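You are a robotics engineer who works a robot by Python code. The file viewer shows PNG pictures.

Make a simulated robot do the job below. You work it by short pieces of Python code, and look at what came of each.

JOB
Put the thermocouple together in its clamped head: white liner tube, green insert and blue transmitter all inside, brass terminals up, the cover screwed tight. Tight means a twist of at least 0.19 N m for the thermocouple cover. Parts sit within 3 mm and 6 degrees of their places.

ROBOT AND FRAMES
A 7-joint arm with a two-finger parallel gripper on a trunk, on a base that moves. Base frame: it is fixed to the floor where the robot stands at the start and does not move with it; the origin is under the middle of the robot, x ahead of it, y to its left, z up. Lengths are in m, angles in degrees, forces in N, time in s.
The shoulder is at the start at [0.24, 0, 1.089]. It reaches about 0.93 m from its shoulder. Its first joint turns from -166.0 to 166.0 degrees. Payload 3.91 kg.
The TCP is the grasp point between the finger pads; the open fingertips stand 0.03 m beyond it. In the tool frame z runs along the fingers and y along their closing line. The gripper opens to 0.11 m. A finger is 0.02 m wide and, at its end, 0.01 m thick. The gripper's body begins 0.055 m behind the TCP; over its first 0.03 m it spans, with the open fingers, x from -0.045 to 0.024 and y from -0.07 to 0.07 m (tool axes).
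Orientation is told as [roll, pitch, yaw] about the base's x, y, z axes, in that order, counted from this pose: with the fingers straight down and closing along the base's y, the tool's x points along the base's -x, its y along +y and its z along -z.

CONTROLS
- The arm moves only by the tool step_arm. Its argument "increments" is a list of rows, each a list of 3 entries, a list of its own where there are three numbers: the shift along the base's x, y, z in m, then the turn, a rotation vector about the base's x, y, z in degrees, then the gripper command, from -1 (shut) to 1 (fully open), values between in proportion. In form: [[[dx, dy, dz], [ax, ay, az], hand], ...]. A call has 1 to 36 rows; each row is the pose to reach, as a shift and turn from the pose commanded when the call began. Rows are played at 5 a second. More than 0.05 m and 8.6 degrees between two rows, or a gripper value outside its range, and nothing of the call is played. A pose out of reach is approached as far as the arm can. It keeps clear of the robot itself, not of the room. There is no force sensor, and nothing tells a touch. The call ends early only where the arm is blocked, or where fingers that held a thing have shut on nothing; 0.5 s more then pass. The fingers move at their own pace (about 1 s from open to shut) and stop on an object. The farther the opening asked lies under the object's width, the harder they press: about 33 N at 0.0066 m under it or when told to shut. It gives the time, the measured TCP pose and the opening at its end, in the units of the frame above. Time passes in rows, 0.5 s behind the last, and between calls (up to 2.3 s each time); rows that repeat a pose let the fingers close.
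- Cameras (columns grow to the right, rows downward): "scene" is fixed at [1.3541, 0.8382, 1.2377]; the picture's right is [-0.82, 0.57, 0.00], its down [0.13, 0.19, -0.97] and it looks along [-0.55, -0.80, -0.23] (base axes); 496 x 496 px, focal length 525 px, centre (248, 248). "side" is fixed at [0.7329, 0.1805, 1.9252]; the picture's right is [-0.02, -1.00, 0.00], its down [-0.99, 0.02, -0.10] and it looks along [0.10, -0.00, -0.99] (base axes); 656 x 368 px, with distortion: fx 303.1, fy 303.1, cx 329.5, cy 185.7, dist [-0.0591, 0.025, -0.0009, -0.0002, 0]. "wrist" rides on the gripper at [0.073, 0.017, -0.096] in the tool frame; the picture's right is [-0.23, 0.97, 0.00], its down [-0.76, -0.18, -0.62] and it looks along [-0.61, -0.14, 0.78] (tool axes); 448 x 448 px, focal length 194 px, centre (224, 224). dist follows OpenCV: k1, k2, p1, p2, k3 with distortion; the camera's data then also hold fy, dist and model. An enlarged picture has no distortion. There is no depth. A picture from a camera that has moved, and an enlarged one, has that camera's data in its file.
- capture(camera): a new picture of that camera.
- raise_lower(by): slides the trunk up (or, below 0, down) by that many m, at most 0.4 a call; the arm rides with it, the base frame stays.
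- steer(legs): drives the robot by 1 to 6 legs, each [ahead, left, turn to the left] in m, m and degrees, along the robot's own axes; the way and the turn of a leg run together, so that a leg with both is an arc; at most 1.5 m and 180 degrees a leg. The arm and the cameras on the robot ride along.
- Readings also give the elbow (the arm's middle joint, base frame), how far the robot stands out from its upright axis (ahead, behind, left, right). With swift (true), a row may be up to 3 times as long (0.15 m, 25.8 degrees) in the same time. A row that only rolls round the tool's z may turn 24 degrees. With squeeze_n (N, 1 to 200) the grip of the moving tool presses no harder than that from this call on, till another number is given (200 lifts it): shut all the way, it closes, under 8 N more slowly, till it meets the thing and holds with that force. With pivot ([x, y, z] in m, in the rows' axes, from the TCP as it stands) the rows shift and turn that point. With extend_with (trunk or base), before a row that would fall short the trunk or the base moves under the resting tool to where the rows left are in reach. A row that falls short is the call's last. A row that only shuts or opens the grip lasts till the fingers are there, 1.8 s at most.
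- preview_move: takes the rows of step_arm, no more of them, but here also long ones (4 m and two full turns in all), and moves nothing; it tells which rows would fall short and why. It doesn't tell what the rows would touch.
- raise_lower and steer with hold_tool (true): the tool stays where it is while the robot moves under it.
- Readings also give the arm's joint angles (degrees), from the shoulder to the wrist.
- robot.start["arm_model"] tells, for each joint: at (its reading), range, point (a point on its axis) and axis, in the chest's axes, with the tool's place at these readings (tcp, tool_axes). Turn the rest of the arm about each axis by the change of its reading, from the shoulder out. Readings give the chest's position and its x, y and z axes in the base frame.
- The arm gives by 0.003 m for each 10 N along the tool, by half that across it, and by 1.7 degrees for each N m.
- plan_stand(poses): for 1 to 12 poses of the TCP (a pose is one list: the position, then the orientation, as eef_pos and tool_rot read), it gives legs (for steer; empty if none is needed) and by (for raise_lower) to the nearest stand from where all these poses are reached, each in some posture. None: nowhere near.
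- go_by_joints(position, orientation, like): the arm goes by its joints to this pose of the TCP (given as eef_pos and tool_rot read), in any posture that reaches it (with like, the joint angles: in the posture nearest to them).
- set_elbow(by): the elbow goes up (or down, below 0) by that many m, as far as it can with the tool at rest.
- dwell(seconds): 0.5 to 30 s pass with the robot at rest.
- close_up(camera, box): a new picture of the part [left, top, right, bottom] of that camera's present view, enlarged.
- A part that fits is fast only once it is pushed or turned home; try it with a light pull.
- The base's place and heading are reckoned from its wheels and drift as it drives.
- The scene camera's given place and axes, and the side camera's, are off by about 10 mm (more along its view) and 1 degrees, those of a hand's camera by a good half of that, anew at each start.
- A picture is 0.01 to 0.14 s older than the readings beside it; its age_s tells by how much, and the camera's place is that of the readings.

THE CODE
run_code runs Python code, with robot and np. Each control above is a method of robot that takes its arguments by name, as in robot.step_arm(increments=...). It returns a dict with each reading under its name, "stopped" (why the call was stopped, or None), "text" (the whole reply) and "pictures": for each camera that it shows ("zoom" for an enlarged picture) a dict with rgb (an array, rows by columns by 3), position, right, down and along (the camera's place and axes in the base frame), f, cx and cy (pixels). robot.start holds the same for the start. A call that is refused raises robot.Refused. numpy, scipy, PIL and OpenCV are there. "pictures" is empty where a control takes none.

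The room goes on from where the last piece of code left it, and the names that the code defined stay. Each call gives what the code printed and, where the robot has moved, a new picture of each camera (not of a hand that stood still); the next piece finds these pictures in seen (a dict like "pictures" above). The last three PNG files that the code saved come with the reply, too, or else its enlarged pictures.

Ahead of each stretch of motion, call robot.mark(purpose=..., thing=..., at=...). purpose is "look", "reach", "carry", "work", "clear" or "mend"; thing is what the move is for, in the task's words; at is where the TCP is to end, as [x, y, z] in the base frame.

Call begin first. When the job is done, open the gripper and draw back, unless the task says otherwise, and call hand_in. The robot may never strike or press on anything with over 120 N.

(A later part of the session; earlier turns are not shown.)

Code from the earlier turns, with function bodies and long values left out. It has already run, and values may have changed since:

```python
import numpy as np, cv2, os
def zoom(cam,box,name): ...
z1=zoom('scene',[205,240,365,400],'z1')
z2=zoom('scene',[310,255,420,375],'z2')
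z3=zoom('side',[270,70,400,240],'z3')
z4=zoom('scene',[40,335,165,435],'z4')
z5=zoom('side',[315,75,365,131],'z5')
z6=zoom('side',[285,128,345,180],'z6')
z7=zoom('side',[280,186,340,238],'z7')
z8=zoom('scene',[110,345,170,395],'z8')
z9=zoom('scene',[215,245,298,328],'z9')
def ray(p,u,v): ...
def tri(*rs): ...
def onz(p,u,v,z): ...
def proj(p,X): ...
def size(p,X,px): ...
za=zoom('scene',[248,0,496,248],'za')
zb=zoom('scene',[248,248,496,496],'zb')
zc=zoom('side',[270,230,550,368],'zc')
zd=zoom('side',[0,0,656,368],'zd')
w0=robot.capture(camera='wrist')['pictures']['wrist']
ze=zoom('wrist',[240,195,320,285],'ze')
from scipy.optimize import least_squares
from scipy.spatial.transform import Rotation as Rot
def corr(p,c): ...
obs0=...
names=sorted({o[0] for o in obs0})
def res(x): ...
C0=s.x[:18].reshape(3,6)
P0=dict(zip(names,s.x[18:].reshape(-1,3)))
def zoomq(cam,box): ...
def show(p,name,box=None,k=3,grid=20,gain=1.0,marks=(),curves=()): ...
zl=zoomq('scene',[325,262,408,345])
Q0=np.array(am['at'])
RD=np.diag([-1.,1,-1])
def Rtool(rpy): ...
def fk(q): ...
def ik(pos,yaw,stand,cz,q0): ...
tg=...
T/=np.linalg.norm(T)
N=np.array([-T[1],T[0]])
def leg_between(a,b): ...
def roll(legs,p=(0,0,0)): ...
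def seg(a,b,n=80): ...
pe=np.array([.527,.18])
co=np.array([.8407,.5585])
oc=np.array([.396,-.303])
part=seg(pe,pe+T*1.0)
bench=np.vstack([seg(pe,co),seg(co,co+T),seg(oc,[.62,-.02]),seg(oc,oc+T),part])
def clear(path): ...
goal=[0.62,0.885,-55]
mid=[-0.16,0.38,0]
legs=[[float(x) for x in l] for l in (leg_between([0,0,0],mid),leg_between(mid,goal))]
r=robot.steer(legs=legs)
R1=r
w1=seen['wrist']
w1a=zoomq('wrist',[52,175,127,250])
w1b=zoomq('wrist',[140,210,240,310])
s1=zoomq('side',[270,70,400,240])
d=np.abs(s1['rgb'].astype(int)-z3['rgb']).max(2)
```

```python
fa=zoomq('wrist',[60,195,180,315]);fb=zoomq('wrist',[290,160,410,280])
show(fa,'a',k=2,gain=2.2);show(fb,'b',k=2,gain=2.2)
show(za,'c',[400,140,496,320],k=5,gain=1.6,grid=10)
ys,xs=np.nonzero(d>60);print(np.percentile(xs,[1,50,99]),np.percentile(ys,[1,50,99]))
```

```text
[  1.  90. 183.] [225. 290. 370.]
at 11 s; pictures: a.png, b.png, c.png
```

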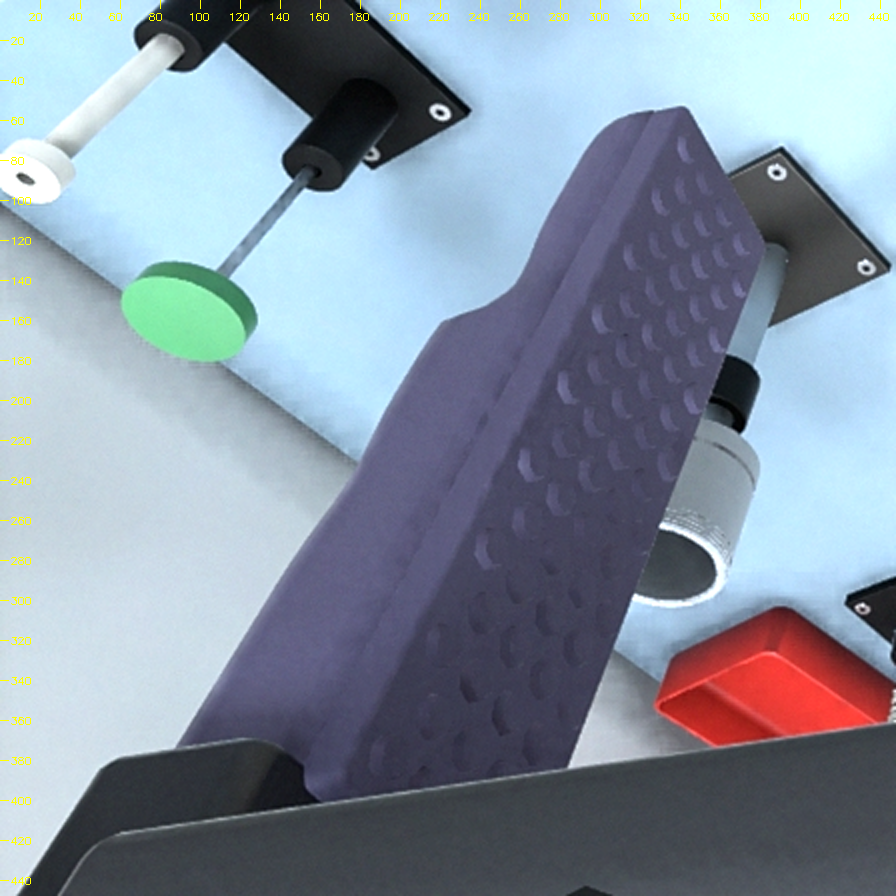

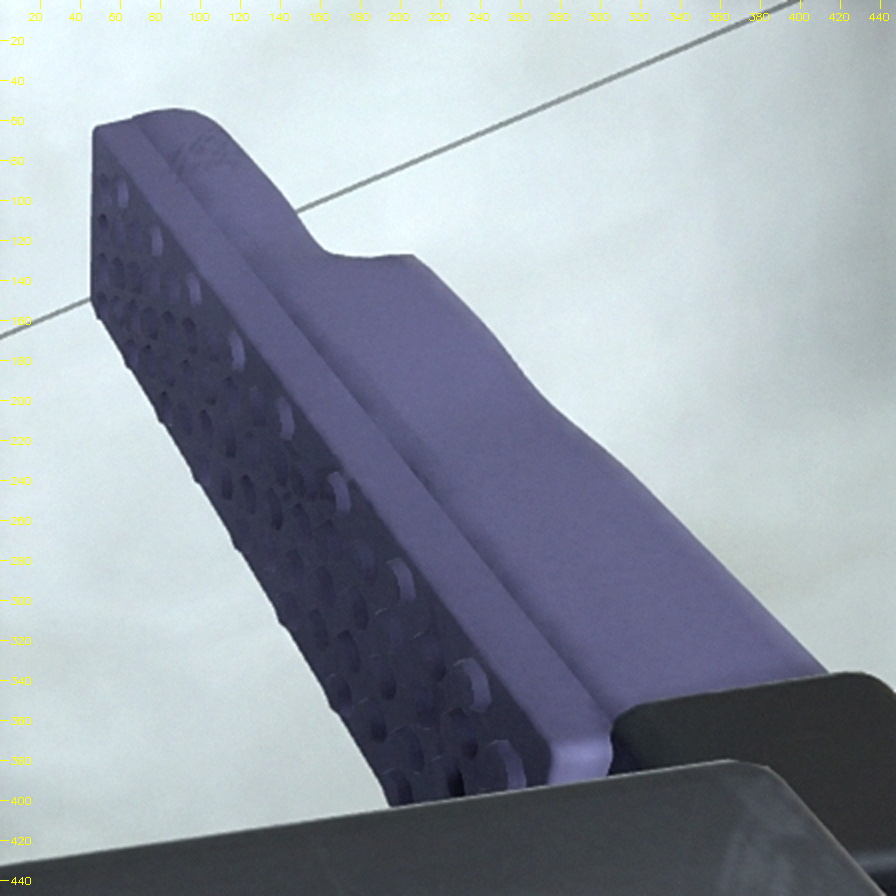

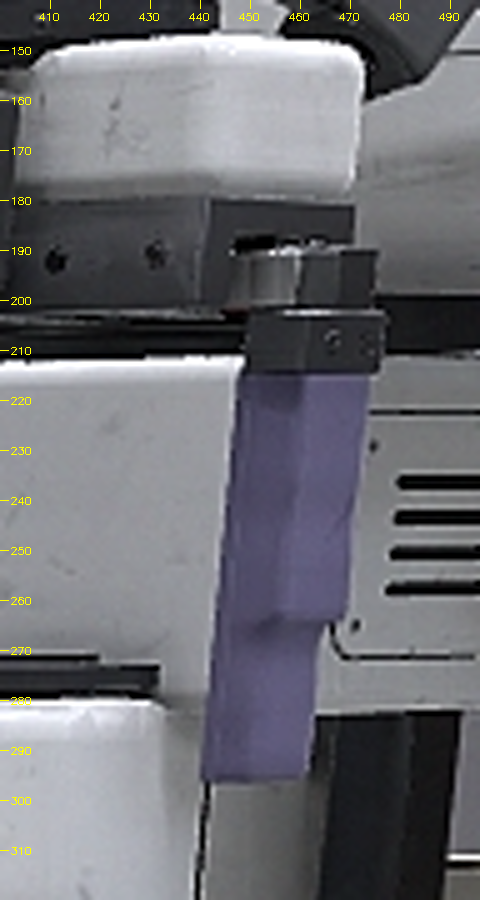

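```python
from scipy.ndimage import map_coordinates, gaussian_filter, gaussian_filter1d
def Rcam(p): return np.stack([p['right'],p['down'],p['along']],1)
def ortho(M): u,_,v=np.linalg.svd(M);return u@v
for rr,w in((robot.start,w0),(R1,w1)):
    Rt=Rtool(rr['tool_rot']);print(Rt.T@(w['position']-rr['eef_pos']),'\n',Rt.T@Rcam(w))
    a,b,_=fk(rr['joint angles']);Cx=np.array(rr['chest axes']).T;pf=rr['chest position']+Cx@a;print('fk',pf,(Cx@b).T@(w['position']-pf),'\n',(Cx@b).T@Rcam(w))
```

```text
[ 0.0711  0.0154 -0.0963] 
 [[-0.2273 -0.7632 -0.6048]
 [ 0.9739 -0.1776 -0.1418]
 [ 0.0009 -0.6213  0.7837]]
fk [0.4509 0.1707 1.2104] [ 0.0734  0.0164 -0.0967] 
 [[-0.2271 -0.7622 -0.6062]
 [ 0.9739 -0.1773 -0.1418]
 [ 0.0007 -0.6226  0.7826]]
[ 0.0722  0.0166 -0.0965] 
 [[-0.224  -0.7637 -0.6055]
 [ 0.9745 -0.1745 -0.1407]
 [ 0.0018 -0.6216  0.7833]]
fk [1.0168 0.6156 1.2818] [ 0.0716  0.0165 -0.0952] 
 [[-0.2247 -0.7625 -0.6067]
 [ 0.9744 -0.1765 -0.1391]
 [-0.0009 -0.6224  0.7826]]
at 11 s; pictures: none, as the robot has not moved
```

```python
a_=np.arctan2(0.2276,0.97376);e_=np.arcsin(0.6226)
RTC=np.stack([[-np.sin(a_),np.cos(a_),0],[-np.cos(a_)*np.cos(e_),-np.sin(a_)*np.cos(e_),-np.sin(e_)],[-np.cos(a_)*np.sin(e_),-np.sin(a_)*np.sin(e_),np.cos(e_)]],1)
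PTC=np.array([0.073,0.017,-0.096])
def tool_of(w):
    R=ortho(Rcam(w))@RTC.T;return w['position']-R@PTC,R
def rpy(R): return Rot.from_matrix(R@RD).as_euler('xyz',degrees=True)
print(tool_of(w0)[0],rpy(tool_of(w0)[1]),tool_of(w1)[0],rpy(tool_of(w1)[1]))
S={'scene':C0[0].copy(),'side':C0[1].copy(),'H':np.zeros(6),'D':np.zeros(3)}
for n in names: S[n]=P0[n].copy()
S['hFL']=S['hFR']+S['hBL']-S['hBR']
def tag(p,cam,shot=None):
    p['cam']=cam;p['shot']=shot
    if shot is not None and 'n_'+shot not in S: S['n_'+shot]=np.zeros(6)
    return p
for p in(z1,z2,z4,z8,z9,za,zb,zl): tag(p,'scene')
for p in(z3,z5,z6,z7,zc,zd): tag(p,'side')
for p in(w0,ze): tag(p,'wrist','0')
for p in(w1,w1a,w1b,fa,fb): tag(p,'wrist','1')
def mk(p,o,R): return dict(rgb=p['rgb'],f=p['f'],cx=p['cx'],cy=p['cy'],position=o,right=R[:,0],down=R[:,1],along=R[:,2])
def rv(v): return cv2.Rodrigues(np.asarray(v,float))[0]
def camT(p,s=None):
    s=s or S;return mk(p,PTC+s['H'][:3],rv(s['H'][3:])@RTC)
def cam(p,s=None):
    s=s or S
    if p['cam']!='wrist':
        c=s[p['cam']];return mk(p,p['position']+c[:3],rv(c[3:])@Rcam(p))
    if 'tool' not in p: p['tool']=tool_of(p)
    t,R=p['tool']
    if p['shot'] is not None:
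        n=s['n_'+p['shot']];t=t+n[:3];R=rv(n[3:])@R
    o=t+R@(PTC+s['H'][:3]);Rc=R@rv(s['H'][3:])@RTC
    if p['shot']=='0':
        Rz=rv([0,0,s['D'][2]]);c=np.array([.5,.4,0]);o=c+Rz@(o-c)+[s['D'][0],s['D'][1],0];Rc=Rz@Rc
    return mk(p,o,Rc)
OBS=[(n,p,u+.5,v+.5,1.0 if n[0]!='p' else 2.5) for n,c,p,u,v in obs0]
OBS+=[('sFR',w1a,234,55.5,.7),('sBR',w1a,175,94.7,.7),('sFL',w1a,400,209,.7),('liner',w1a,66.5,263.5,1),('green',w1a,194.7,374.5,1.5),
('hFR',w1b,108,36,.7),('hFL',w1b,161.5,93.3,.7),('blue',w1b,236.7,215.7,1),('cover',w1b,375.5,214.5,1)]
TOBS=[([.01,-.055,.03],fa,343,53),([-.01,-.055,.03],fa,383,122),([.01,.055,.03],fb,46.5,63),([-.01,.055,.03],fb,45.5,152)]
S['fing']=np.zeros(3)
EXTRA=[]
def resid(s):
    r=[];cc={}
    def cm(p):
        if id(p) not in cc: cc[id(p)]=cam(p,s)
        return cc[id(p)]
    for n,p,u,v,sg in OBS: r.append((proj(cm(p),s[n][:3])-[u,v])/sg)
    for X,p,u,v in TOBS:
        X=np.array(X);r.append((proj(camT(p,s),X+np.sign(X)*s['fing'])-[u,v])/1.0)
    r.append(s['fing']/[.0005,.0003,.0005])
    for k in('scene','side'): r+= [s[k][:3]/[.015,.015,.008],s[k][3:]/np.radians([.7,.7,1.2])]
    r+=[s['H'][:3]/.004,s['H'][3:]/np.radians(.45),s['D']/[.015,.015,.02]]
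    for k in s:
        if k.startswith('n_'): r+=[s[k][:3]/.0003,s[k][3:]/np.radians(.04)]
    zs=np.array([s[n][2] for n in('hFR','hBR','hBL','hFL','sFL','sBL','sBR','sFR')]);r.append((zs-zs.mean())/0.0001)
    for f in EXTRA: r.append(np.atleast_1d(f(s,cm)))
    return np.concatenate(r)
def solve(pr=()):
    global SD
    ks=list(S);sz=np.cumsum([0]+[len(S[k]) for k in ks])
    un=lambda x:{k:x[sz[i]:sz[i+1]] for i,k in enumerate(ks)}
    o=least_squares(lambda x:resid(un(x)),np.concatenate([S[k] for k in ks]),loss='soft_l1',f_scale=2,x_scale=1e-3,max_nfev=40)
    S.update({k:v.copy() for k,v in un(o.x).items()})
    SD=un(np.sqrt(np.diag(np.linalg.pinv(o.jac.T@o.jac))))
    print('cost',round(o.cost,1),'n',len(o.fun))
    for k in pr: print(k,S[k],'+-',SD[k])
solve(['H','D','scene','side','fing','liner','green','head','blue','cover','sFR','pbot'])
```

```text
[0.4505 0.1701 1.2111] [-0.0249  0.0074  0.0189] [1.0175 0.6142 1.281 ] [  0.0169  -0.0053 -55.4927]
cost 7.9 n 140
H [ 0.0038 -0.0007  0.0038 -0.0043  0.0018  0.0047] +- [0.0006 0.0005 0.0009 0.0026 0.0032 0.0025]
D [-0.0008 -0.0056 -0.0054] +- [0.0069 0.0053 0.0053]
scene [-0.001  -0.0175 -0.0107  0.0021 -0.0054  0.0131] +- [0.0045 0.0033 0.0035 0.0039 0.0027 0.0044]
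side [ 0.0006 -0.0042 -0.0039  0.0003  0.0044 -0.0009] +- [0.0041 0.0056 0.0058 0.0036 0.0033 0.0037]
fing [-0.0005  0.0001 -0.0001] +- [0.0001 0.0003 0.0005]
liner [0.7209 0.2736 0.9862] +- [0.0032 0.0041 0.004 ]
green [0.7706 0.2321 0.9922] +- [0.0028 0.0045 0.004 ]
head [0.9487 0.2143 1.0362] +- [0.0018 0.0047 0.0037]
blue [1.083  0.1069 0.8608] +- [0.002  0.0059 0.0054]
cover [1.1956 0.151  0.8603] +- [0.0026 0.0055 0.0054]
sFR [0.7206 0.3029 0.8527] +- [0.0034 0.004  0.0053]
pbot [0.5271 0.1745 0.8449] +- [0.0059 0.0059 0.0063]
at 11 s; pictures: none, as the robot has not moved
```

```python
G=lambda g: float(np.clip(2*g/0.11-1,-1,1))
CMD={'p':tool_of(w1)[0],'R':tool_of(w1)[1],'g':0.11}
def path_pts(pts,rad):
    pts=[np.array(p,float) for p in pts];out=[pts[0]]
    rads=rad if hasattr(rad,'__len__') else [rad]*len(pts)
    for i in range(1,len(pts)-1):
        a,b,c=pts[i-1:i+2];la=np.linalg.norm(a-b);lc=np.linalg.norm(c-b)
        ra=min(rads[i-1],la*(.99 if i==1 else .5));rc=min(rads[i-1]*1.5,lc*(.99 if i==len(pts)-2 else .5))
        A=b+(a-b)/la*ra;Cc=b+(c-b)/lc*rc
        out+=[(1-t)**2*A+2*t*(1-t)*b+t*t*Cc for t in np.linspace(0,1,15)]
    out.append(pts[-1]);return np.array(out)
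def rows_to(p,R=None,g=None,via=(),v=0.2,w=35,rad=0.03,n=None,rspan=(0,1),gspan=(0,1)):
    R=CMD['R'] if R is None else R;g=CMD['g'] if g is None else g
    P=path_pts([CMD['p'],*via,p],rad);s=np.r_[0,np.cumsum(np.linalg.norm(np.diff(P,axis=0),axis=1))]
    rot=np.degrees(Rot.from_matrix(R@CMD['R'].T).as_rotvec())
    if n is None: n=int(np.clip(np.ceil(max(s[-1]/v,np.linalg.norm(rot)/w/(rspan[1]-rspan[0]))*5*1.35),2,36))
    tt=np.linspace(0,1,401);vel=np.clip(np.minimum(tt,1-tt)/0.25,0,1);u=np.cumsum(vel);u/=u[-1]
    rows=[]
    for i in range(1,n+1):
        f=np.interp(i/n,tt,u);q=np.array([np.interp(f*s[-1],s,P[:,k]) for k in range(3)]) if s[-1]>0 else P[0]
        fr=np.clip((f-rspan[0])/(rspan[1]-rspan[0]),0,1);fg=np.clip((f-gspan[0])/(gspan[1]-gspan[0]),0,1)
        rows.append([(q-CMD['p']).tolist(),(rot*fr).tolist(),G(CMD['g']+(g-CMD['g'])*fg)])
    return rows
LOG=[]
def play(rows,**kw):
    r=robot.step_arm(increments=rows,**kw)
    CMD['p']=CMD['p']+rows[-1][0];CMD['R']=rv(np.radians(rows[-1][1]))@CMD['R'];CMD['g']=(rows[-1][2]+1)*0.055
    w=r['pictures'].get('wrist') or robot.capture(camera='wrist')['pictures']['wrist']
    t,R=tool_of(w);r['tool']=(t,R);r['w']=w;LOG.append(r)
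    print(' | '.join(l for l in r['text'].split('\n') if not l.startswith(('chest axes','stands','robot x','trunk'))))
    print('  stopped',r['stopped'],'cmd',CMD['p'],rpy(CMD['R']).round(2),'cam-tcp',t,rpy(R).round(2))
    return r
def move(p,R=None,g=None,sq=None,**kw):
    return play(rows_to(p,R,g,**kw),**({'squeeze_n':sq} if sq else {}))
YAW=-70;RY=Rtool([0,0,YAW])
tgt=np.r_[S['liner'][:2],1.075]
rows=rows_to(tgt,RY,0.045,via=[tgt+[0.02,0.02,0.06]],rad=0.08)
pv=robot.preview_move(increments=rows);print(len(rows),pv['text'])
```

```text
18 every row is in reach
at 11 s; pictures: scene, wrist, side
```

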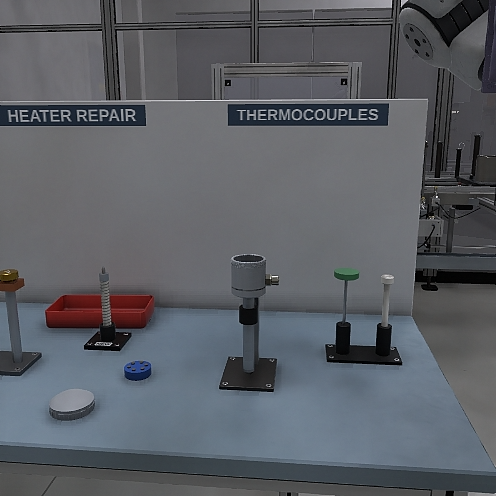

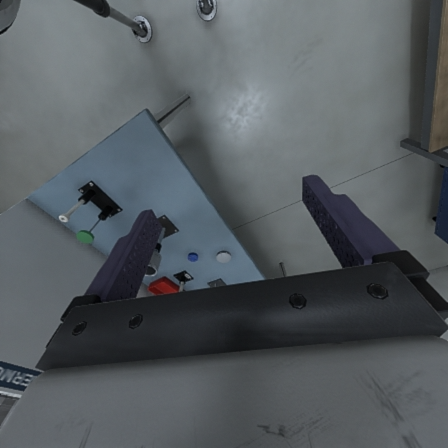

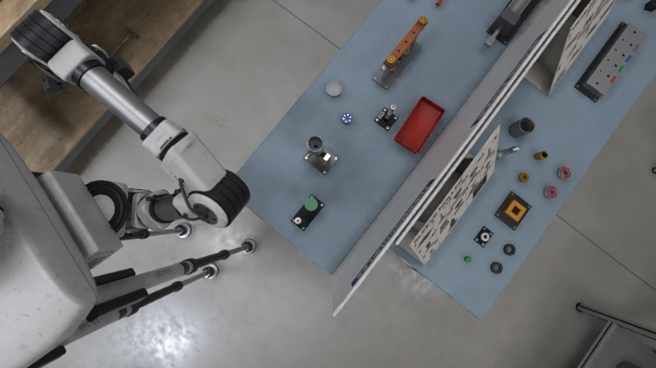

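```python
robot.mark(purpose='reach',thing='white liner tube',at=tgt.tolist())
r=play(rows)
```

```text
clock: 15.5 | eef_pos: [0.721, 0.2748, 1.0745] | tool_rot: [0.3, 0.0, -70.4] | finger_gap: 0.0437 | joint angles: [99.4, 100.2, -77.1, 116.9, -74.8, 96.5, -145.8] | elbow: [0.4518, 0.5081, 1.2301] | joints allow a turn about the tool's z of: [100.0, -30.0] | chest position: [0.7018, 0.7749, 1.1578]
  stopped None cmd [0.7209 0.2736 1.075 ] [  0.   0. -70.] cam-tcp [0.7201 0.2727 1.0756] [  0.26  -0.08 -70.17]
at 16 s; pictures: scene, wrist, side
```

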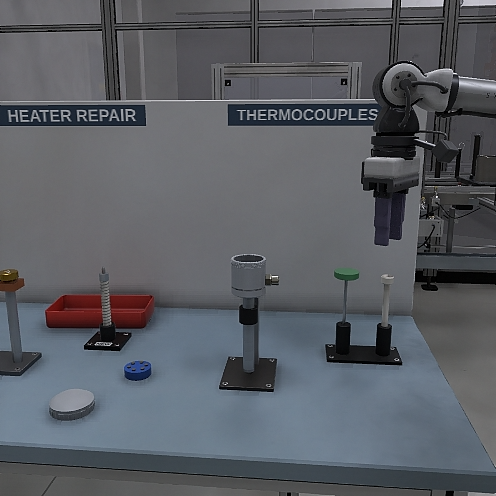

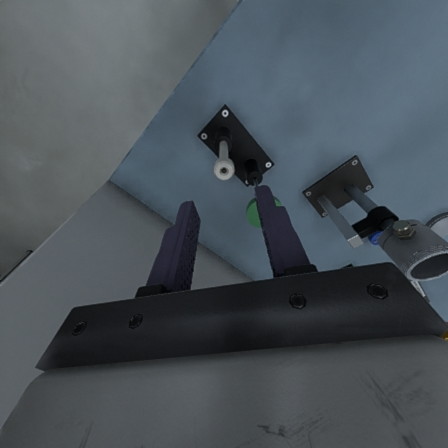

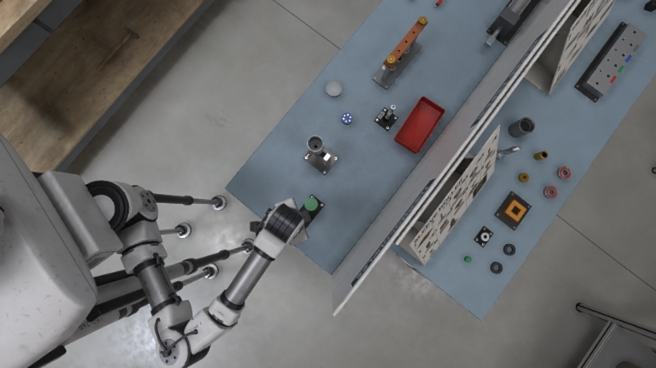

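```python
w2=tag(r['w'],'wrist','2')
w2a=tag(zoomq('wrist',[185,100,285,200]),'wrist','2');w2b=tag(zoomq('wrist',[298,145,378,225]),'wrist','2');w2c=tag(zoomq('wrist',[175,160,275,260]),'wrist','2')
s2=tag(zoomq('scene',[346,215,429,298]),'scene')
print(tool_of(w2a)[0],rpy(tool_of(w2a)[1]))
def screw(p,n,rad=0.0075,pred=None):
    c=cam(p);X=S[n].copy() if pred is None else onz(c,*pred,S[n][2])
    g=p['rgb'].astype(float).mean(2)
    xs=np.arange(-rad,rad,0.0001);gx,gy=np.meshgrid(xs,xs)
    for it in range(3):
        uv=proj(c,np.stack([X[0]+gx,X[1]+gy,X[2]+0*gx],-1))
        im=map_coordinates(g,[uv[...,1]-.5,uv[...,0]-.5],order=1,mode='nearest').astype(np.float32)
        xt=np.arange(-47,48)*0.0001;rr=np.hypot(*np.meshgrid(xt,xt));tp=gaussian_filter(((rr<.0041)&(rr>.0018)).astype(np.float32),3)
        m=cv2.matchTemplate(im,tp,cv2.TM_CCOEFF_NORMED);_,q,_,loc=cv2.minMaxLoc(m)
        X[0]+=xs[loc[0]+47];X[1]+=xs[loc[1]+47]
    return proj(c,X),q
SCR=('hFR','hBR','hBL','hFL','sFL','sBL','sBR','sFR')
show(w2a,'a',k=2,gain=1.3,marks=[proj(cam(w2a),S[n]) for n in SCR+('liner',)])
show(w2c,'b',k=2,gain=2)
t2,R2=tool_of(w2a)
show(s2,'c',k=2,gain=1.8,marks=[proj(cam(s2),t2+R2@[x,y,.03]) for x in(-.0095,.0095) for y in(-.022,.022)])
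```

```text
[0.7201 0.2727 1.0756] [  0.2606  -0.0768 -70.1704]
at 16 s; pictures: a.png, b.png, c.png
```

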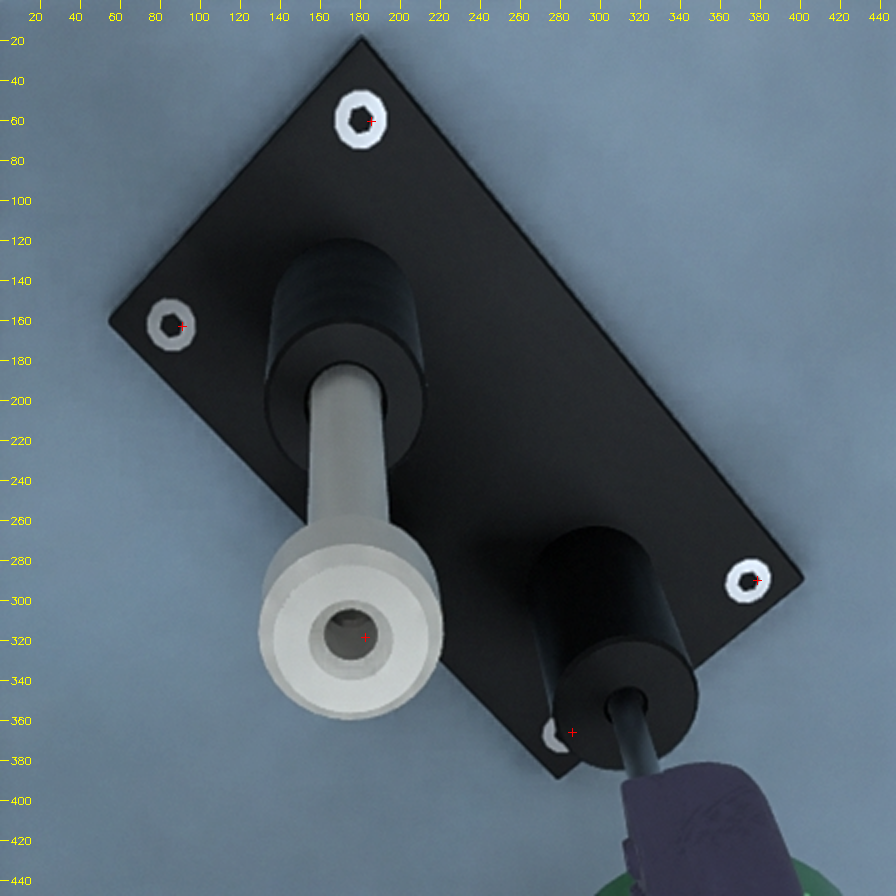

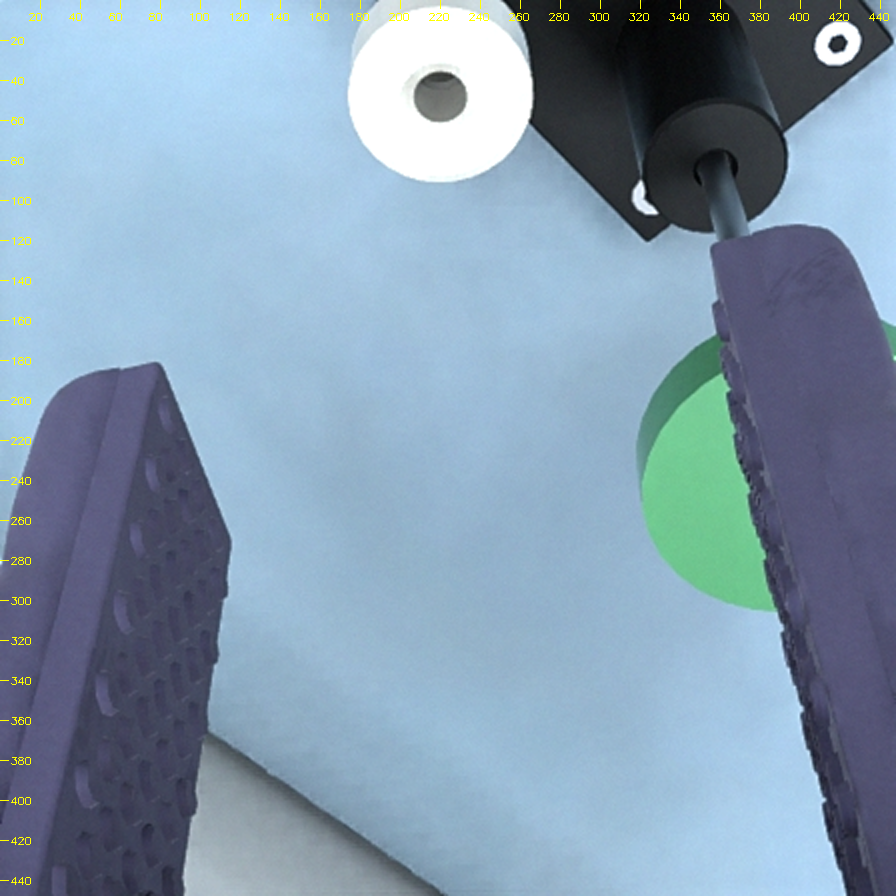

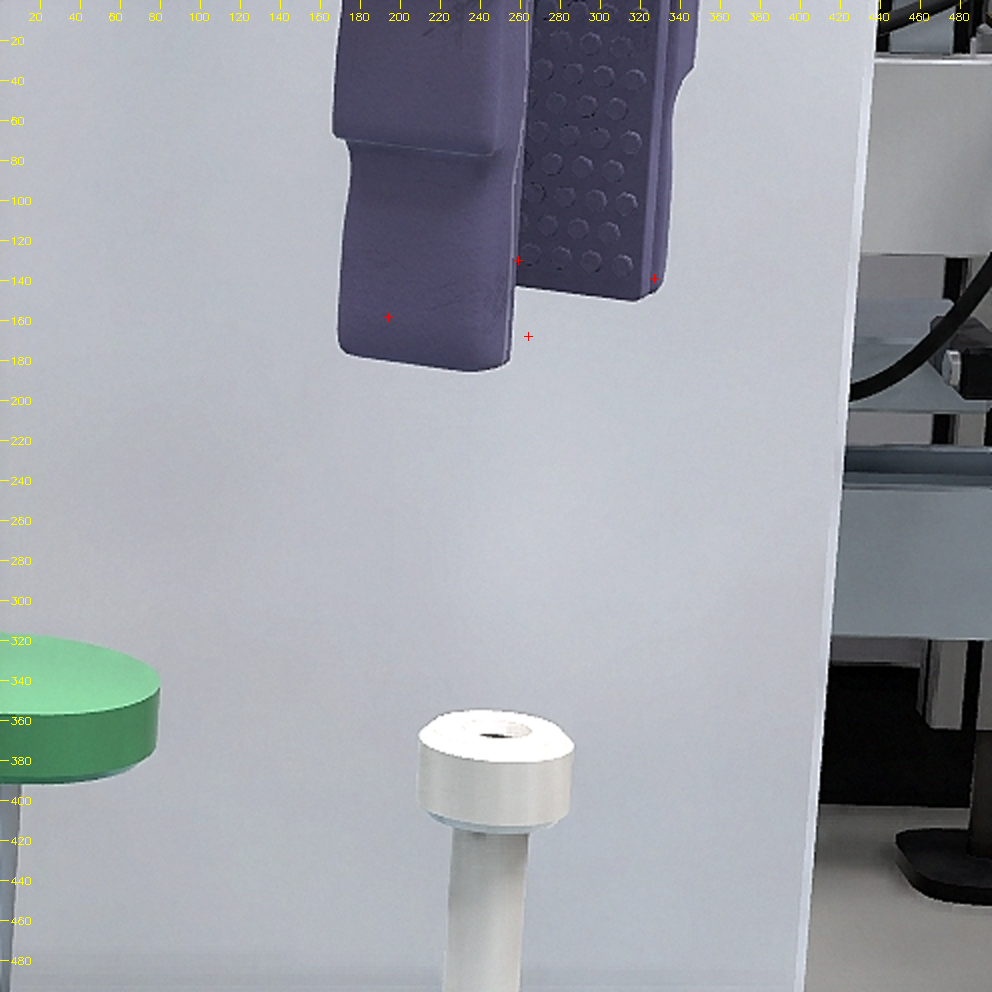

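```python
def edges(p,c,X,rad,arcs=((0,360),),w=6,pol=0,nrm=(0,0,1),step=8,ch=None,ming=3):
    nrm=np.array(nrm,float);e1=np.array([1.,0,0]);e1-=nrm*(e1@nrm);e1/=np.linalg.norm(e1);e2=np.cross(nrm,e1)
    im=p['rgb'].astype(float);g=im.mean(2) if ch is None else im@np.array(ch,float)
    g=gaussian_filter(g,0.8);out=[];c0=proj(c,X)
    for a in np.radians(np.arange(0,360,step)):
        f=lambda a:proj(c,X+rad*(np.cos(a)*e1+np.sin(a)*e2))
        u=f(a);ia=np.degrees(np.arctan2(*(u-c0)[::-1]))%360   # image angle, 0 right, 90 down
        if not any((ia-lo)%360<=hi-lo for lo,hi in arcs): continue
        t=f(a+.01)-u;n=np.array([t[1],-t[0]]);n/=np.linalg.norm(n);n*=np.sign(n@(u-c0))
        ss=np.arange(-w,w+.01,.2);q=u+ss[:,None]*n
        if q.min()<1 or q[:,0].max()>g.shape[1]-1 or q[:,1].max()>g.shape[0]-1: continue
        d=np.gradient(map_coordinates(g,[q[:,1]-.5,q[:,0]-.5],order=3),.2)
        d=np.abs(d) if pol==0 else d*pol
        i=d.argmax()
        if d[i]>ming and 0<i<len(ss)-1: out.append(q[i])
    return np.array(out)
def back(c,uv,z):
    d=c['along']+np.outer((uv[:,0]-c['cx'])/c['f'],c['right'])+np.outer((uv[:,1]-c['cy'])/c['f'],c['down'])
    return c['position']+d*((z-c['position'][2])/d[:,2])[:,None]
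def circ_res(c,uv,X,rad):
    q=back(c,uv,X[2])-X;rr=np.linalg.norm(q,axis=1);e=q/rr[:,None]
    u0=proj(c,X+e*rad);t=proj(c,X+e*rad+1e-4*np.cross([0,0,1],e))-u0;t/=np.linalg.norm(t,axis=1)[:,None]
    d=uv-u0;return d[:,0]*t[:,1]-d[:,1]*t[:,0]
def centre(p,X,rad,c=None,fixr=False,**kw):
    c=c or cam(p);X=np.array(X,float)
    for it in range(3):
        uv=edges(p,c,X,rad,**kw);kw['w']=min(kw.get('w',6),3)
        r0=rad
        o=least_squares(lambda x:np.r_[circ_res(c,uv,np.r_[x[:2],X[2]],x[2]),(x[2]-r0)*(1e6 if fixr else 1)],np.r_[X[:2],rad],loss='soft_l1',f_scale=.4,x_scale=1e-3)
        X[:2]=o.x[:2];rad=o.x[2]
    return dict(uv=proj(c,X),X=X,rad=rad,pts=uv,rms=np.sqrt(np.mean(o.fun**2)))
def addscrews(p,ns,shift=(0,0),sg=.5,minq=.6):
    for n in ns:
        pr=proj(cam(p),S[n])+shift
        uv,q=screw(p,n,pred=pr)
        print('  ',n,uv.round(1),(uv-pr+shift).round(1),round(q,2))
        if q>minq:
            OBS[:]=[o for o in OBS if not(o[0]==n and o[1] is p)];OBS.append((n,p,*uv,sg))
def setobs(n,p,uv,sg=.5):
    OBS[:]=[o for o in OBS if not(o[0]==n and o[1] is p)];OBS.append((n,p,*uv,sg))
addscrews(w2a,['sFR','sBR','sFL'],(-5,0));addscrews(w2b,['hFR','hBR','hFL','hBL'],(-5,0))
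addscrews(w1a,['sFR','sBR','sFL']);addscrews(w1b,['hFR','hFL']);addscrews(ze,['sFR','sBR','sBL','hBR'])
addscrews(z7,['sFR','sBR','sBL','sFL']);addscrews(z6,['hFR','hBR','hBL'])
setobs('liner',w2a,(175.5,319.7),.7);setobs('liner',s2,(248.5,364),.7);setobs('liner',z7,(241.4,247.3),.5)
S['g2']=np.array([.0437])
def fing_obs(gk,shot,tool,wobs,sobs):
    def f(s,cm):
        r=[];fx=.01+s['fing'][0];fz=.03+s['fing'][2];fy=s[gk][0]/2
        for sx,sy,p,u,v in wobs: r.append(proj(camT(p,s),np.array([sx*fx,sy*fy,fz]))-[u,v])
        n=s['n_'+shot]
        for sx,sy,p,u,v in sobs: r.append(proj(cm(p),tool[0]+n[:3]+rv(n[3:])@tool[1]@[sx*fx,sy*fy,fz])-[u,v])
        return np.concatenate(r)
    EXTRA.append(f)
fing_obs('g2','2',(t2,R2),[(1,-1,w2c,80.5,180),(-1,-1,w2c,116.5,272),(1,1,w2c,355,122)],[(1,-1,s2,320,150.5),(1,1,s2,255,183)])
solve(['H','scene','side','fing','g2','liner','green','head','blue','cover','sFR','n_2','n_1'])
w2d=tag(zoomq('wrist',[368,212,448,292]),'wrist','2')
print(proj(cam(w2d),S['head']))
def ring(c,X,rad,n=60): a=np.linspace(0,2*np.pi,n);return proj(c,np.array(X)+rad*np.c_[np.cos(a),np.sin(a),0*a])
show(w2d,'a',k=2,gain=1.3,curves=[ring(cam(w2d),S['head'],.0217),ring(cam(w2d),S['head'],.024)])
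show(z9,'b',[80,30,330,160],k=4,gain=1.4,curves=[ring(cam(z9),S['head'],.0217),ring(cam(z9),S['head'],.024)])
```

```text
sFR [180.4  59.8] [-5.2 -0.7] 0.98
   sBR [ 85.7 162.8] [-5.3 -0. ] 0.98
   sFL [374.1 290.7] [-4.6  0.6] 0.99
   hFR [318.3  99. ] [-3.1  3.3] 0.95
   hBR [ 59.7 273.1] [-3.5  1.5] 0.94
   hFL [395.4 239.2] [-2.9  2.6] 0.95
   hBL [148.9 387.6] [-4.5  2.7] 0.9
   sFR [233.8  55.7] [-0.2  0.3] 0.96
   sBR [175.1  94.9] [0.2 0.4] 0.94
   sFL [400.1 209.5] [-0.4  0.2] 0.95
   hFR [107.8  36.4] [0.2 0.9] 0.92
   hFL [161.4  93.6] [-0.1  0.3] 0.86
   sFR [297.8  79.3] [ 0. -0.] 0.97
   sBR [233.9  50.3] [-0.2  0. ] 0.96
   sBL [130.5 179.9] [ 0. -0.] 0.97
   hBR [134.4 307.3] [-0.2 -0.3] 0.87
   sFR [210.2 245.5] [-0.4  0.2] 0.89
   sBR [280.6 302.1] [ 0.2 -0.3] 0.99
   sBL [414.  135.1] [-0.6 -0.2] 0.99
   sFL [344.   79.2] [-0.6  0.4] 0.83
   hFR [264.9 214.1] [-0.4 -0.4] 0.95
   hBR [396.9 318. ] [-0.8 -0.4] 0.97
   hBL [476.8 218.4] [-0.6 -0.2] 0.95
cost 19.8 n 174
H [ 0.0052  0.0001  0.0023 -0.0023 -0.0006  0.0076] +- [0.0003 0.0002 0.0007 0.0009 0.0014 0.0013]
scene [-0.0002 -0.0189 -0.0075  0.0017 -0.0056  0.0087] +- [0.0025 0.0023 0.0026 0.0028 0.0023 0.0033]
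side [-0.0013 -0.0008 -0.0007 -0.0022  0.005  -0.0069] +- [0.0021 0.0024 0.0017 0.0024 0.002  0.0018]
fing [-0.0003  0.0009 -0.0001] +- [0.0001 0.0002 0.0005]
g2 [0.0456] +- [0.0003]
liner [0.7193 0.2749 0.9897] +- [0.0004 0.0004 0.0007]
green [0.7685 0.233  0.9953] +- [0.0005 0.0005 0.0007]
head [0.9465 0.2142 1.0394] +- [0.0006 0.0007 0.0008]
blue [1.0802 0.1056 0.8637] +- [0.0007 0.0011 0.001 ]
cover [1.1931 0.149  0.8631] +- [0.0009 0.0012 0.0011]
sFR [0.7188 0.3038 0.8559] +- [0.0004 0.0005 0.0008]
n_2 [ 0.0001  0.     -0.0001 -0.     -0.0002  0.0003] +- [0.0003 0.0003 0.0003 0.0007 0.0007 0.0007]
n_1 [-0.0001 -0.      0.0001 -0.0001  0.0002 -0.0006] +- [0.0003 0.0003 0.0003 0.0007 0.0007 0.0007]
[365.1654 310.259 ]
at 16 s; pictures: a.png, b.png
```

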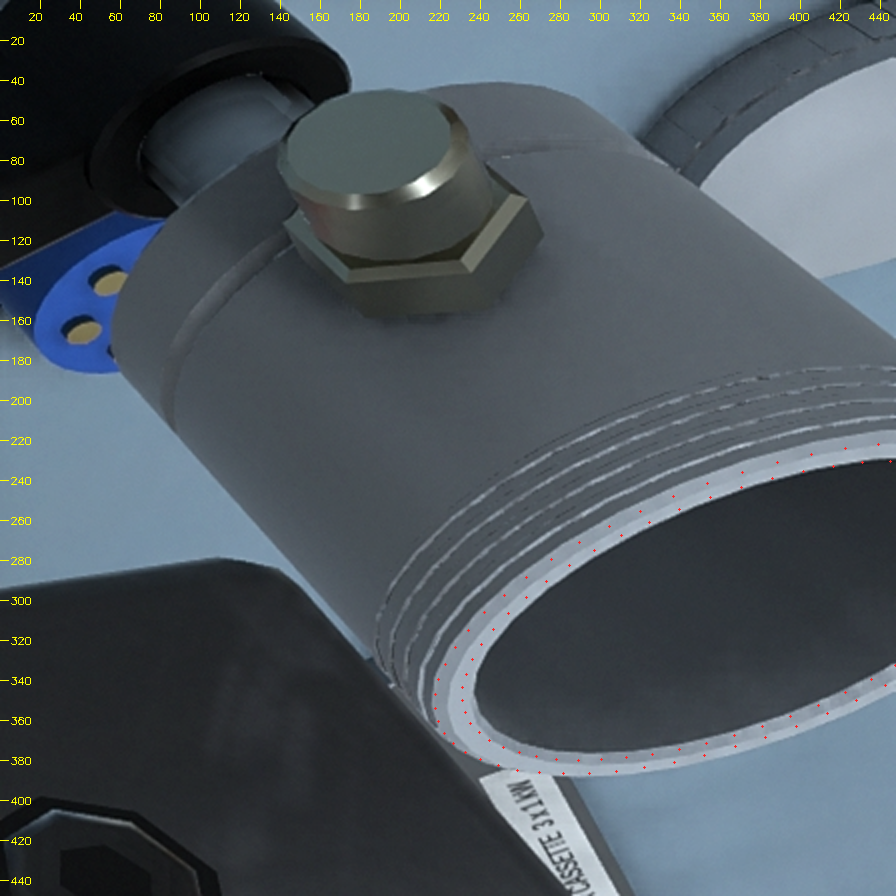

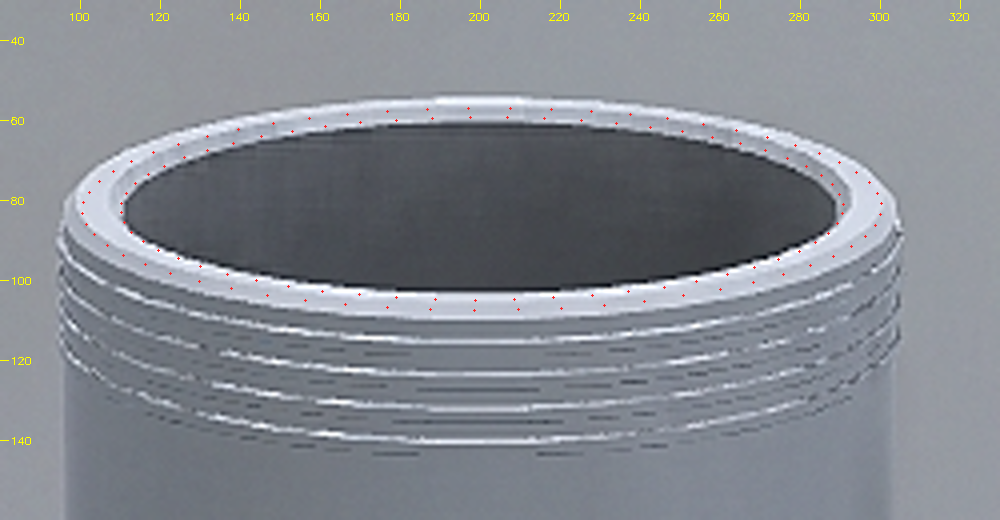

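```python
def cur(): return LOG[-1]['tool']
def aim(p,R,k=1.0):
    t,Rn=cur();e=Rot.from_matrix(Rn@CMD['R'].T).as_rotvec()
    return np.array(p)-k*(t-CMD['p']),rv(-k*e)@R
tgt=np.r_[S['liner'][:2],S['liner'][2]-0.0135+0.03]
robot.mark(purpose='reach',thing='white liner tube',at=tgt.tolist())
r=move(*aim(tgt,RY,.8),g=0.034,v=0.08)
w3=tag(zoomq('wrist',[175,150,275,250]),'wrist','3');w3a=tag(zoomq('wrist',[180,95,300,215]),'wrist','3')
s3=tag(zoomq('scene',[346,235,429,318]),'scene')
t,R=cur();print('liner in tool',R.T@(S['liner']-t))
show(w3,'a',k=2,gain=1.2,curves=[ring(cam(w3),S['liner'],.0045),ring(cam(w3),S['liner'],.0085)]);show(s3,'b',k=2,gain=1.6)
```

```text
clock: 17.1 | eef_pos: [0.7186, 0.2778, 1.0065] | tool_rot: [-0.4, 0.3, -70.2] | finger_gap: 0.0338 | joint angles: [99.9, 95.7, -84.9, 120.1, -82.7, 91.9, -144.9] | elbow: [0.4449, 0.5108, 1.1975] | joints allow a turn about the tool's z of: [230.0, -20.0] | chest position: [0.7017, 0.7749, 1.1578]
  stopped None cmd [0.72   0.2757 1.0057] [ -0.21   0.06 -69.86] cam-tcp [0.7171 0.2756 1.0075] [ -0.47   0.17 -70.32]
liner in tool [-0.0014  0.0019  0.0178]
at 17 s; pictures: scene, wrist, side, a.png, b.png
```

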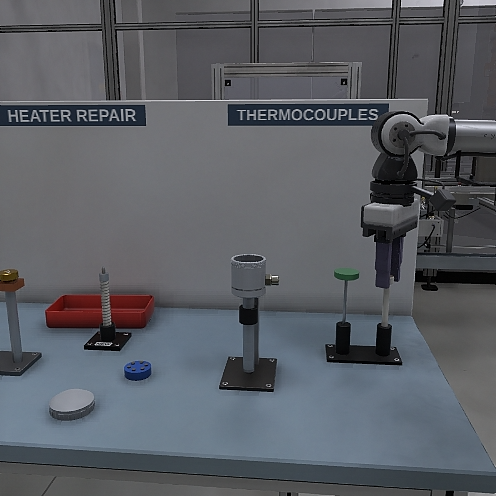

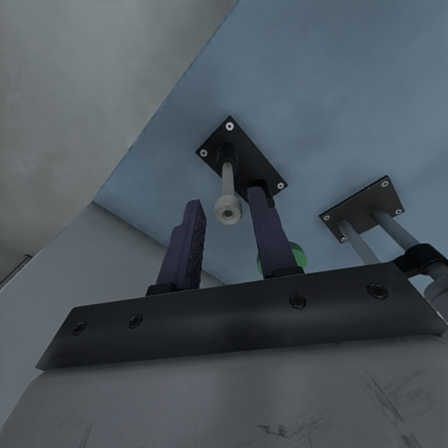

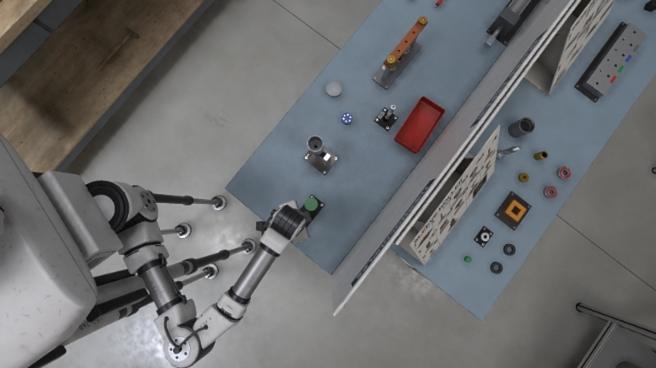

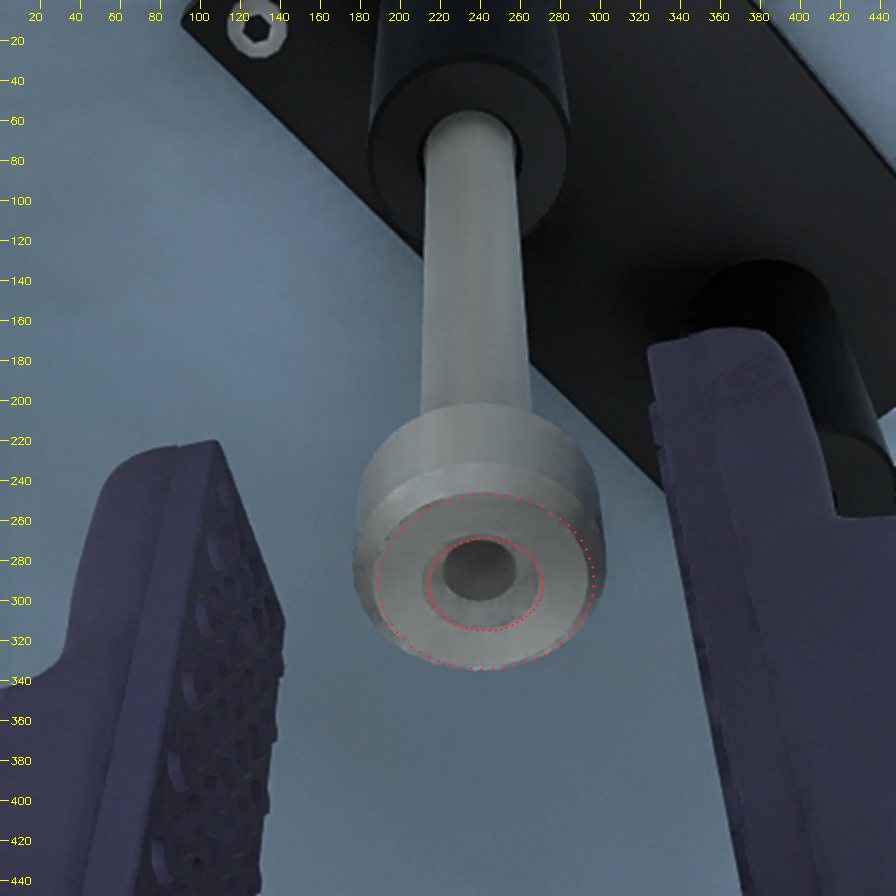

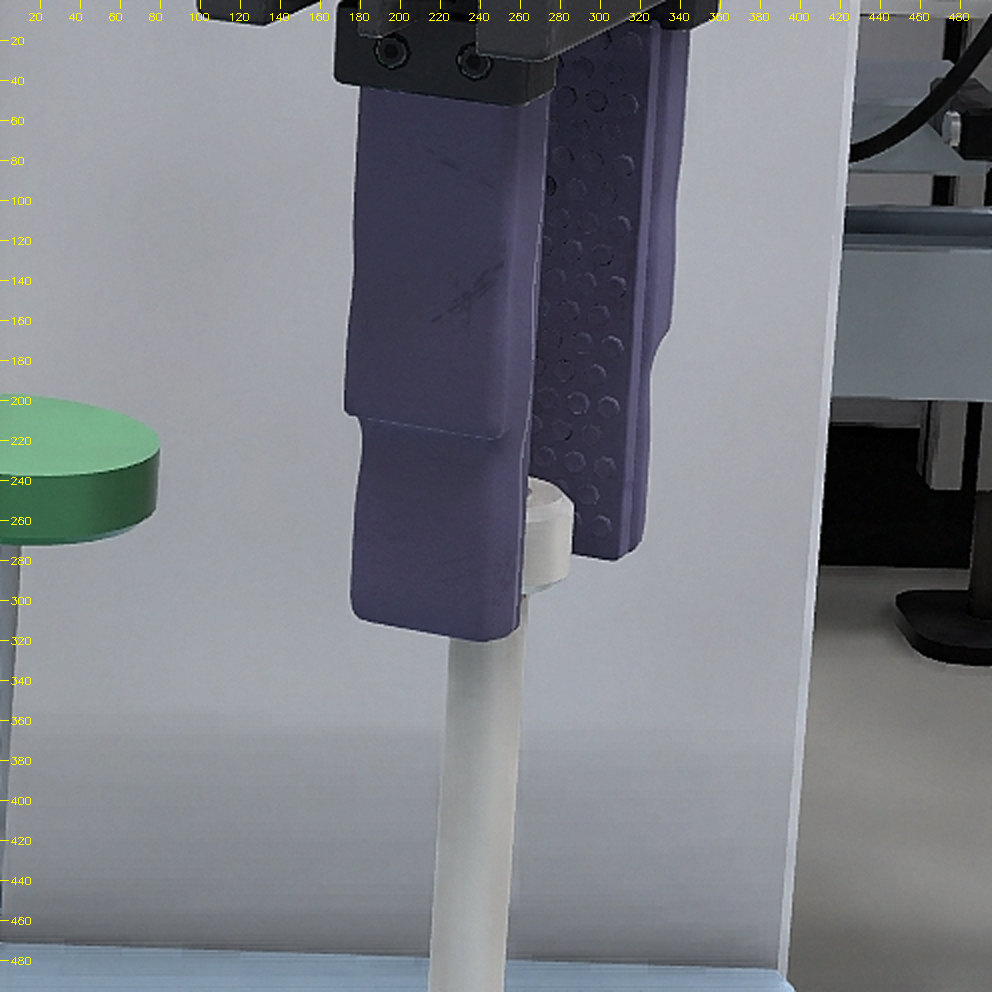

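```python
def now():
    c=robot.capture(camera='wrist');t,R=tool_of(c['pictures']['wrist']);LOG[-1]['tool']=(t,R)
    print('now',t,rpy(R).round(2),c['text'].replace('\n',' | ')[:200]);return t,R
print(tool_of(w3)[0],rpy(tool_of(w3)[1]));print(tool_of(seen['wrist'])[0],rpy(tool_of(seen['wrist'])[1]));now()
def fkpose(rr):
    a,b,_=fk(rr['joint angles']);Cx=np.array(rr['chest axes']).T
    Cx=np.array(rr['chest axes']) if Cx[1,0]>0 else Cx
    return rr['chest position']+Cx@a,rpy(ortho(Cx@b))
for rr in [R1]+LOG: print(fkpose(rr))
w3b=tag(zoomq('wrist',[315,165,410,260]),'wrist','3');print(tool_of(w3b)[0])
addscrews(w3a,['sFR','sBR','sFL']);addscrews(w3b,['hFR','hBR','hFL'])
for p in(w3,w2a):
    o=centre(p,S['liner'],.0045,pol=1,w=5,ming=1);print(o['uv'],o['X'],o['rad'],o['rms'],len(o['pts']))
```

```text
[0.7171 0.2756 1.0075] [ -0.4668   0.1664 -70.325 ]
[0.7171 0.2756 1.0075] [ -0.4668   0.1664 -70.325 ]
now [0.7171 0.2756 1.0075] [ -0.47   0.17 -70.32] taken
(array([1.0168, 0.6156, 1.2818]), array([ -0.0382,  -0.0025, -55.6635]))
(array([0.7215, 0.2748, 1.0751]), array([  0.2377,  -0.0265, -70.2934]))
(array([0.7196, 0.2769, 1.0059]), array([ -0.3659,   0.189 , -70.2   ]))
[0.7171 0.2756 1.0075]
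   sFR [185.6 117.1] [-1.6 -3. ] 0.98
   sBR [ 88.4 217.1] [-2.3 -2.7] 0.97
   sFL [375.9 339.4] [-1.3 -1.1] 0.98
   hFR [330.   89.7] [-0.5  0.3] 0.94
   hBR [ 55.4 249.6] [-1.3  0.1] 0.94
   hFL [394.1 220.8] [-1.2  0.7] 0.9
[240.3194 293.3363] [0.7189 0.2748 0.9897] 0.004435089217472307 1.174228975443009 42
[175.5489 320.4532] [0.7193 0.2749 0.9897] 0.004582256446260526 0.10451825702713184 45
at 17 s; pictures: 045_zoom.png
```

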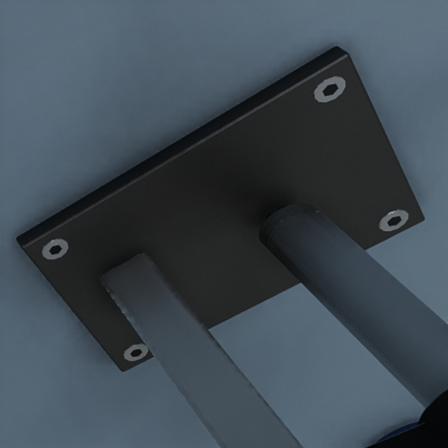

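```python
setobs('liner',w2a,(175.55,320.45),.5);setobs('liner',w3,(240.3,291.0),1)
solve(['H','scene','liner','green','head','n_2','n_3','n_1'])
def rod_plane(p,A,B,rad,c=None,w=8,n=30,sides=(-1,1),ch=None,ming=1.0):
    """edges of a cylinder between A and B -> plane through camera holding its axis"""
    c=c or cam(p);im=gaussian_filter(p['rgb'].astype(float),(.8,.8,0));A=np.array(A);B=np.array(B);ax=(B-A)/np.linalg.norm(B-A)
    ns=[];allp=[]
    for sd in sides:
        pts=[]
        for f in np.linspace(0,1,n):
            X=A+(B-A)*f;l=np.cross(ax,X-c['position']);l/=np.linalg.norm(l)
            u=proj(c,X+sd*rad*l);t=proj(c,X+sd*rad*l+ax*1e-3)-u;t/=np.linalg.norm(t);nn=np.array([t[1],-t[0]])
            ss=np.arange(-w,w+.01,.2);q=u+ss[:,None]*nn
            if q.min()<1 or q[:,0].max()>im.shape[1]-1 or q[:,1].max()>im.shape[0]-1: continue
            d=np.linalg.norm([np.gradient(map_coordinates(im[...,k],[q[:,1]-.5,q[:,0]-.5],order=1),.2) for k in range(3)],axis=0);d=gaussian_filter1d(d,3)
            i=d.argmax()
            if 0<i<len(ss)-1 and d[i]>ming: pts.append(q[i])
        pts=np.array(pts);best=None
        for i in range(len(pts)):
            for j in range(i+3,len(pts)):
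                t=pts[j]-pts[i];t/=np.linalg.norm(t);inl=np.abs((pts-pts[i])@[t[1],-t[0]])<.6
                if best is None or inl.sum()>best.sum(): best=inl
        pts=pts[best];allp.append(pts)
        D=np.array([ray(c,*u)[1] for u in pts]);nv=np.linalg.svd(D)[2][-1];nv*=np.sign(nv@l);ns.append(nv)
    nv=np.mean(ns,0);nv/=np.linalg.norm(nv);M=(A+B)/2-c['position']
    return dict(o=c['position'],n=nv,pts=allp,dia=abs(ns[0]@M-ns[-1]@M),cnt=[len(a) for a in allp])
def axis_at(pls,z):
    A=np.array([q['n'][:2] for q in pls]);b=np.array([q['n']@q['o']-q['n'][2]*z for q in pls]);x=np.linalg.lstsq(A,b,rcond=None)[0]
    return np.r_[x,z],A@x-b
dn=np.array([0,0,-1.])
L=S['liner'];pl=[rod_plane(zl,L+dn*.02,L+dn*.075,.005),rod_plane(w3,L+dn*.035,L+dn*.078,.005,w=4),rod_plane(w1a,L+dn*.03,L+dn*.075,.005,w=4),rod_plane(ze,L+dn*.03,L+dn*.075,.005,w=4)]
print([(round(q['dia'],4),q['cnt']) for q in pl]);print(axis_at(pl,L[2]),axis_at(pl,L[2]-.08))
L=S['green'];pg=[rod_plane(zl,L+dn*.02,L+dn*.08,.0025,w=6),rod_plane(w1a,L+dn*.04,L+dn*.08,.0025,w=4),rod_plane(ze,L+dn*.035,L+dn*.08,.0025,w=3)]
print([(round(q['dia'],4),q['cnt']) for q in pg]);print(axis_at(pg,L[2]),axis_at(pg,L[2]-.08))
def true_tool(p):
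    t,R=tool_of(p);n=S['n_'+p['shot']];return t+n[:3],rv(n[3:])@R
t,R=true_tool(w3);print(t,rpy(R),R.T@(S['liner']-t))
```

```text
cost 26.5 n 194
H [ 0.0051  0.0002  0.0024 -0.0019 -0.0006  0.0082] +- [0.0003 0.0002 0.0007 0.0009 0.0013 0.0013]
scene [ 0.0001 -0.0201 -0.0073  0.0022 -0.0053  0.007 ] +- [0.0025 0.0022 0.0026 0.0028 0.0023 0.0032]
liner [0.7191 0.2752 0.99  ] +- [0.0003 0.0003 0.0006]
green [0.7681 0.2333 0.9955] +- [0.0004 0.0005 0.0007]
head [0.9461 0.2142 1.0396] +- [0.0006 0.0007 0.0007]
n_2 [-0.0001  0.0003  0.      0.0001 -0.0003 -0.0005] +- [0.0002 0.0003 0.0002 0.0006 0.0006 0.0006]
n_3 [ 0.0003 -0.0003 -0.0002 -0.0001  0.0001  0.0013] +- [0.0003 0.0003 0.0003 0.0006 0.0006 0.0007]
n_1 [-0.0002 -0.      0.     -0.0001  0.0002 -0.001 ] +- [0.0003 0.0003 0.0003 0.0007 0.0007 0.0008]
[(np.float64(0.01), [28, 30]), (np.float64(0.0101), [30, 30]), (np.float64(0.01), [29, 30]), (np.float64(0.0099), [24, 29])]
(array([0.7191, 0.2754, 0.99  ]), array([ 0.0001,  0.    , -0.0001,  0.    ])) (array([0.7189, 0.2749, 0.91  ]), array([ 0.0001,  0.    , -0.0001,  0.    ]))
[(np.float64(0.005), [30, 30]), (np.float64(0.0048), [30, 29]), (np.float64(0.0046), [28, 29])]
(array([0.7684, 0.2333, 0.9955]), array([ 0., -0.,  0.])) (array([0.7692, 0.2327, 0.9155]), array([-0.,  0., -0.]))
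[0.7175 0.2753 1.0074] [ -0.4739   0.1654 -70.2489] [-0.0007  0.0016  0.0174]
at 17 s; pictures: none, as the robot has not moved
```

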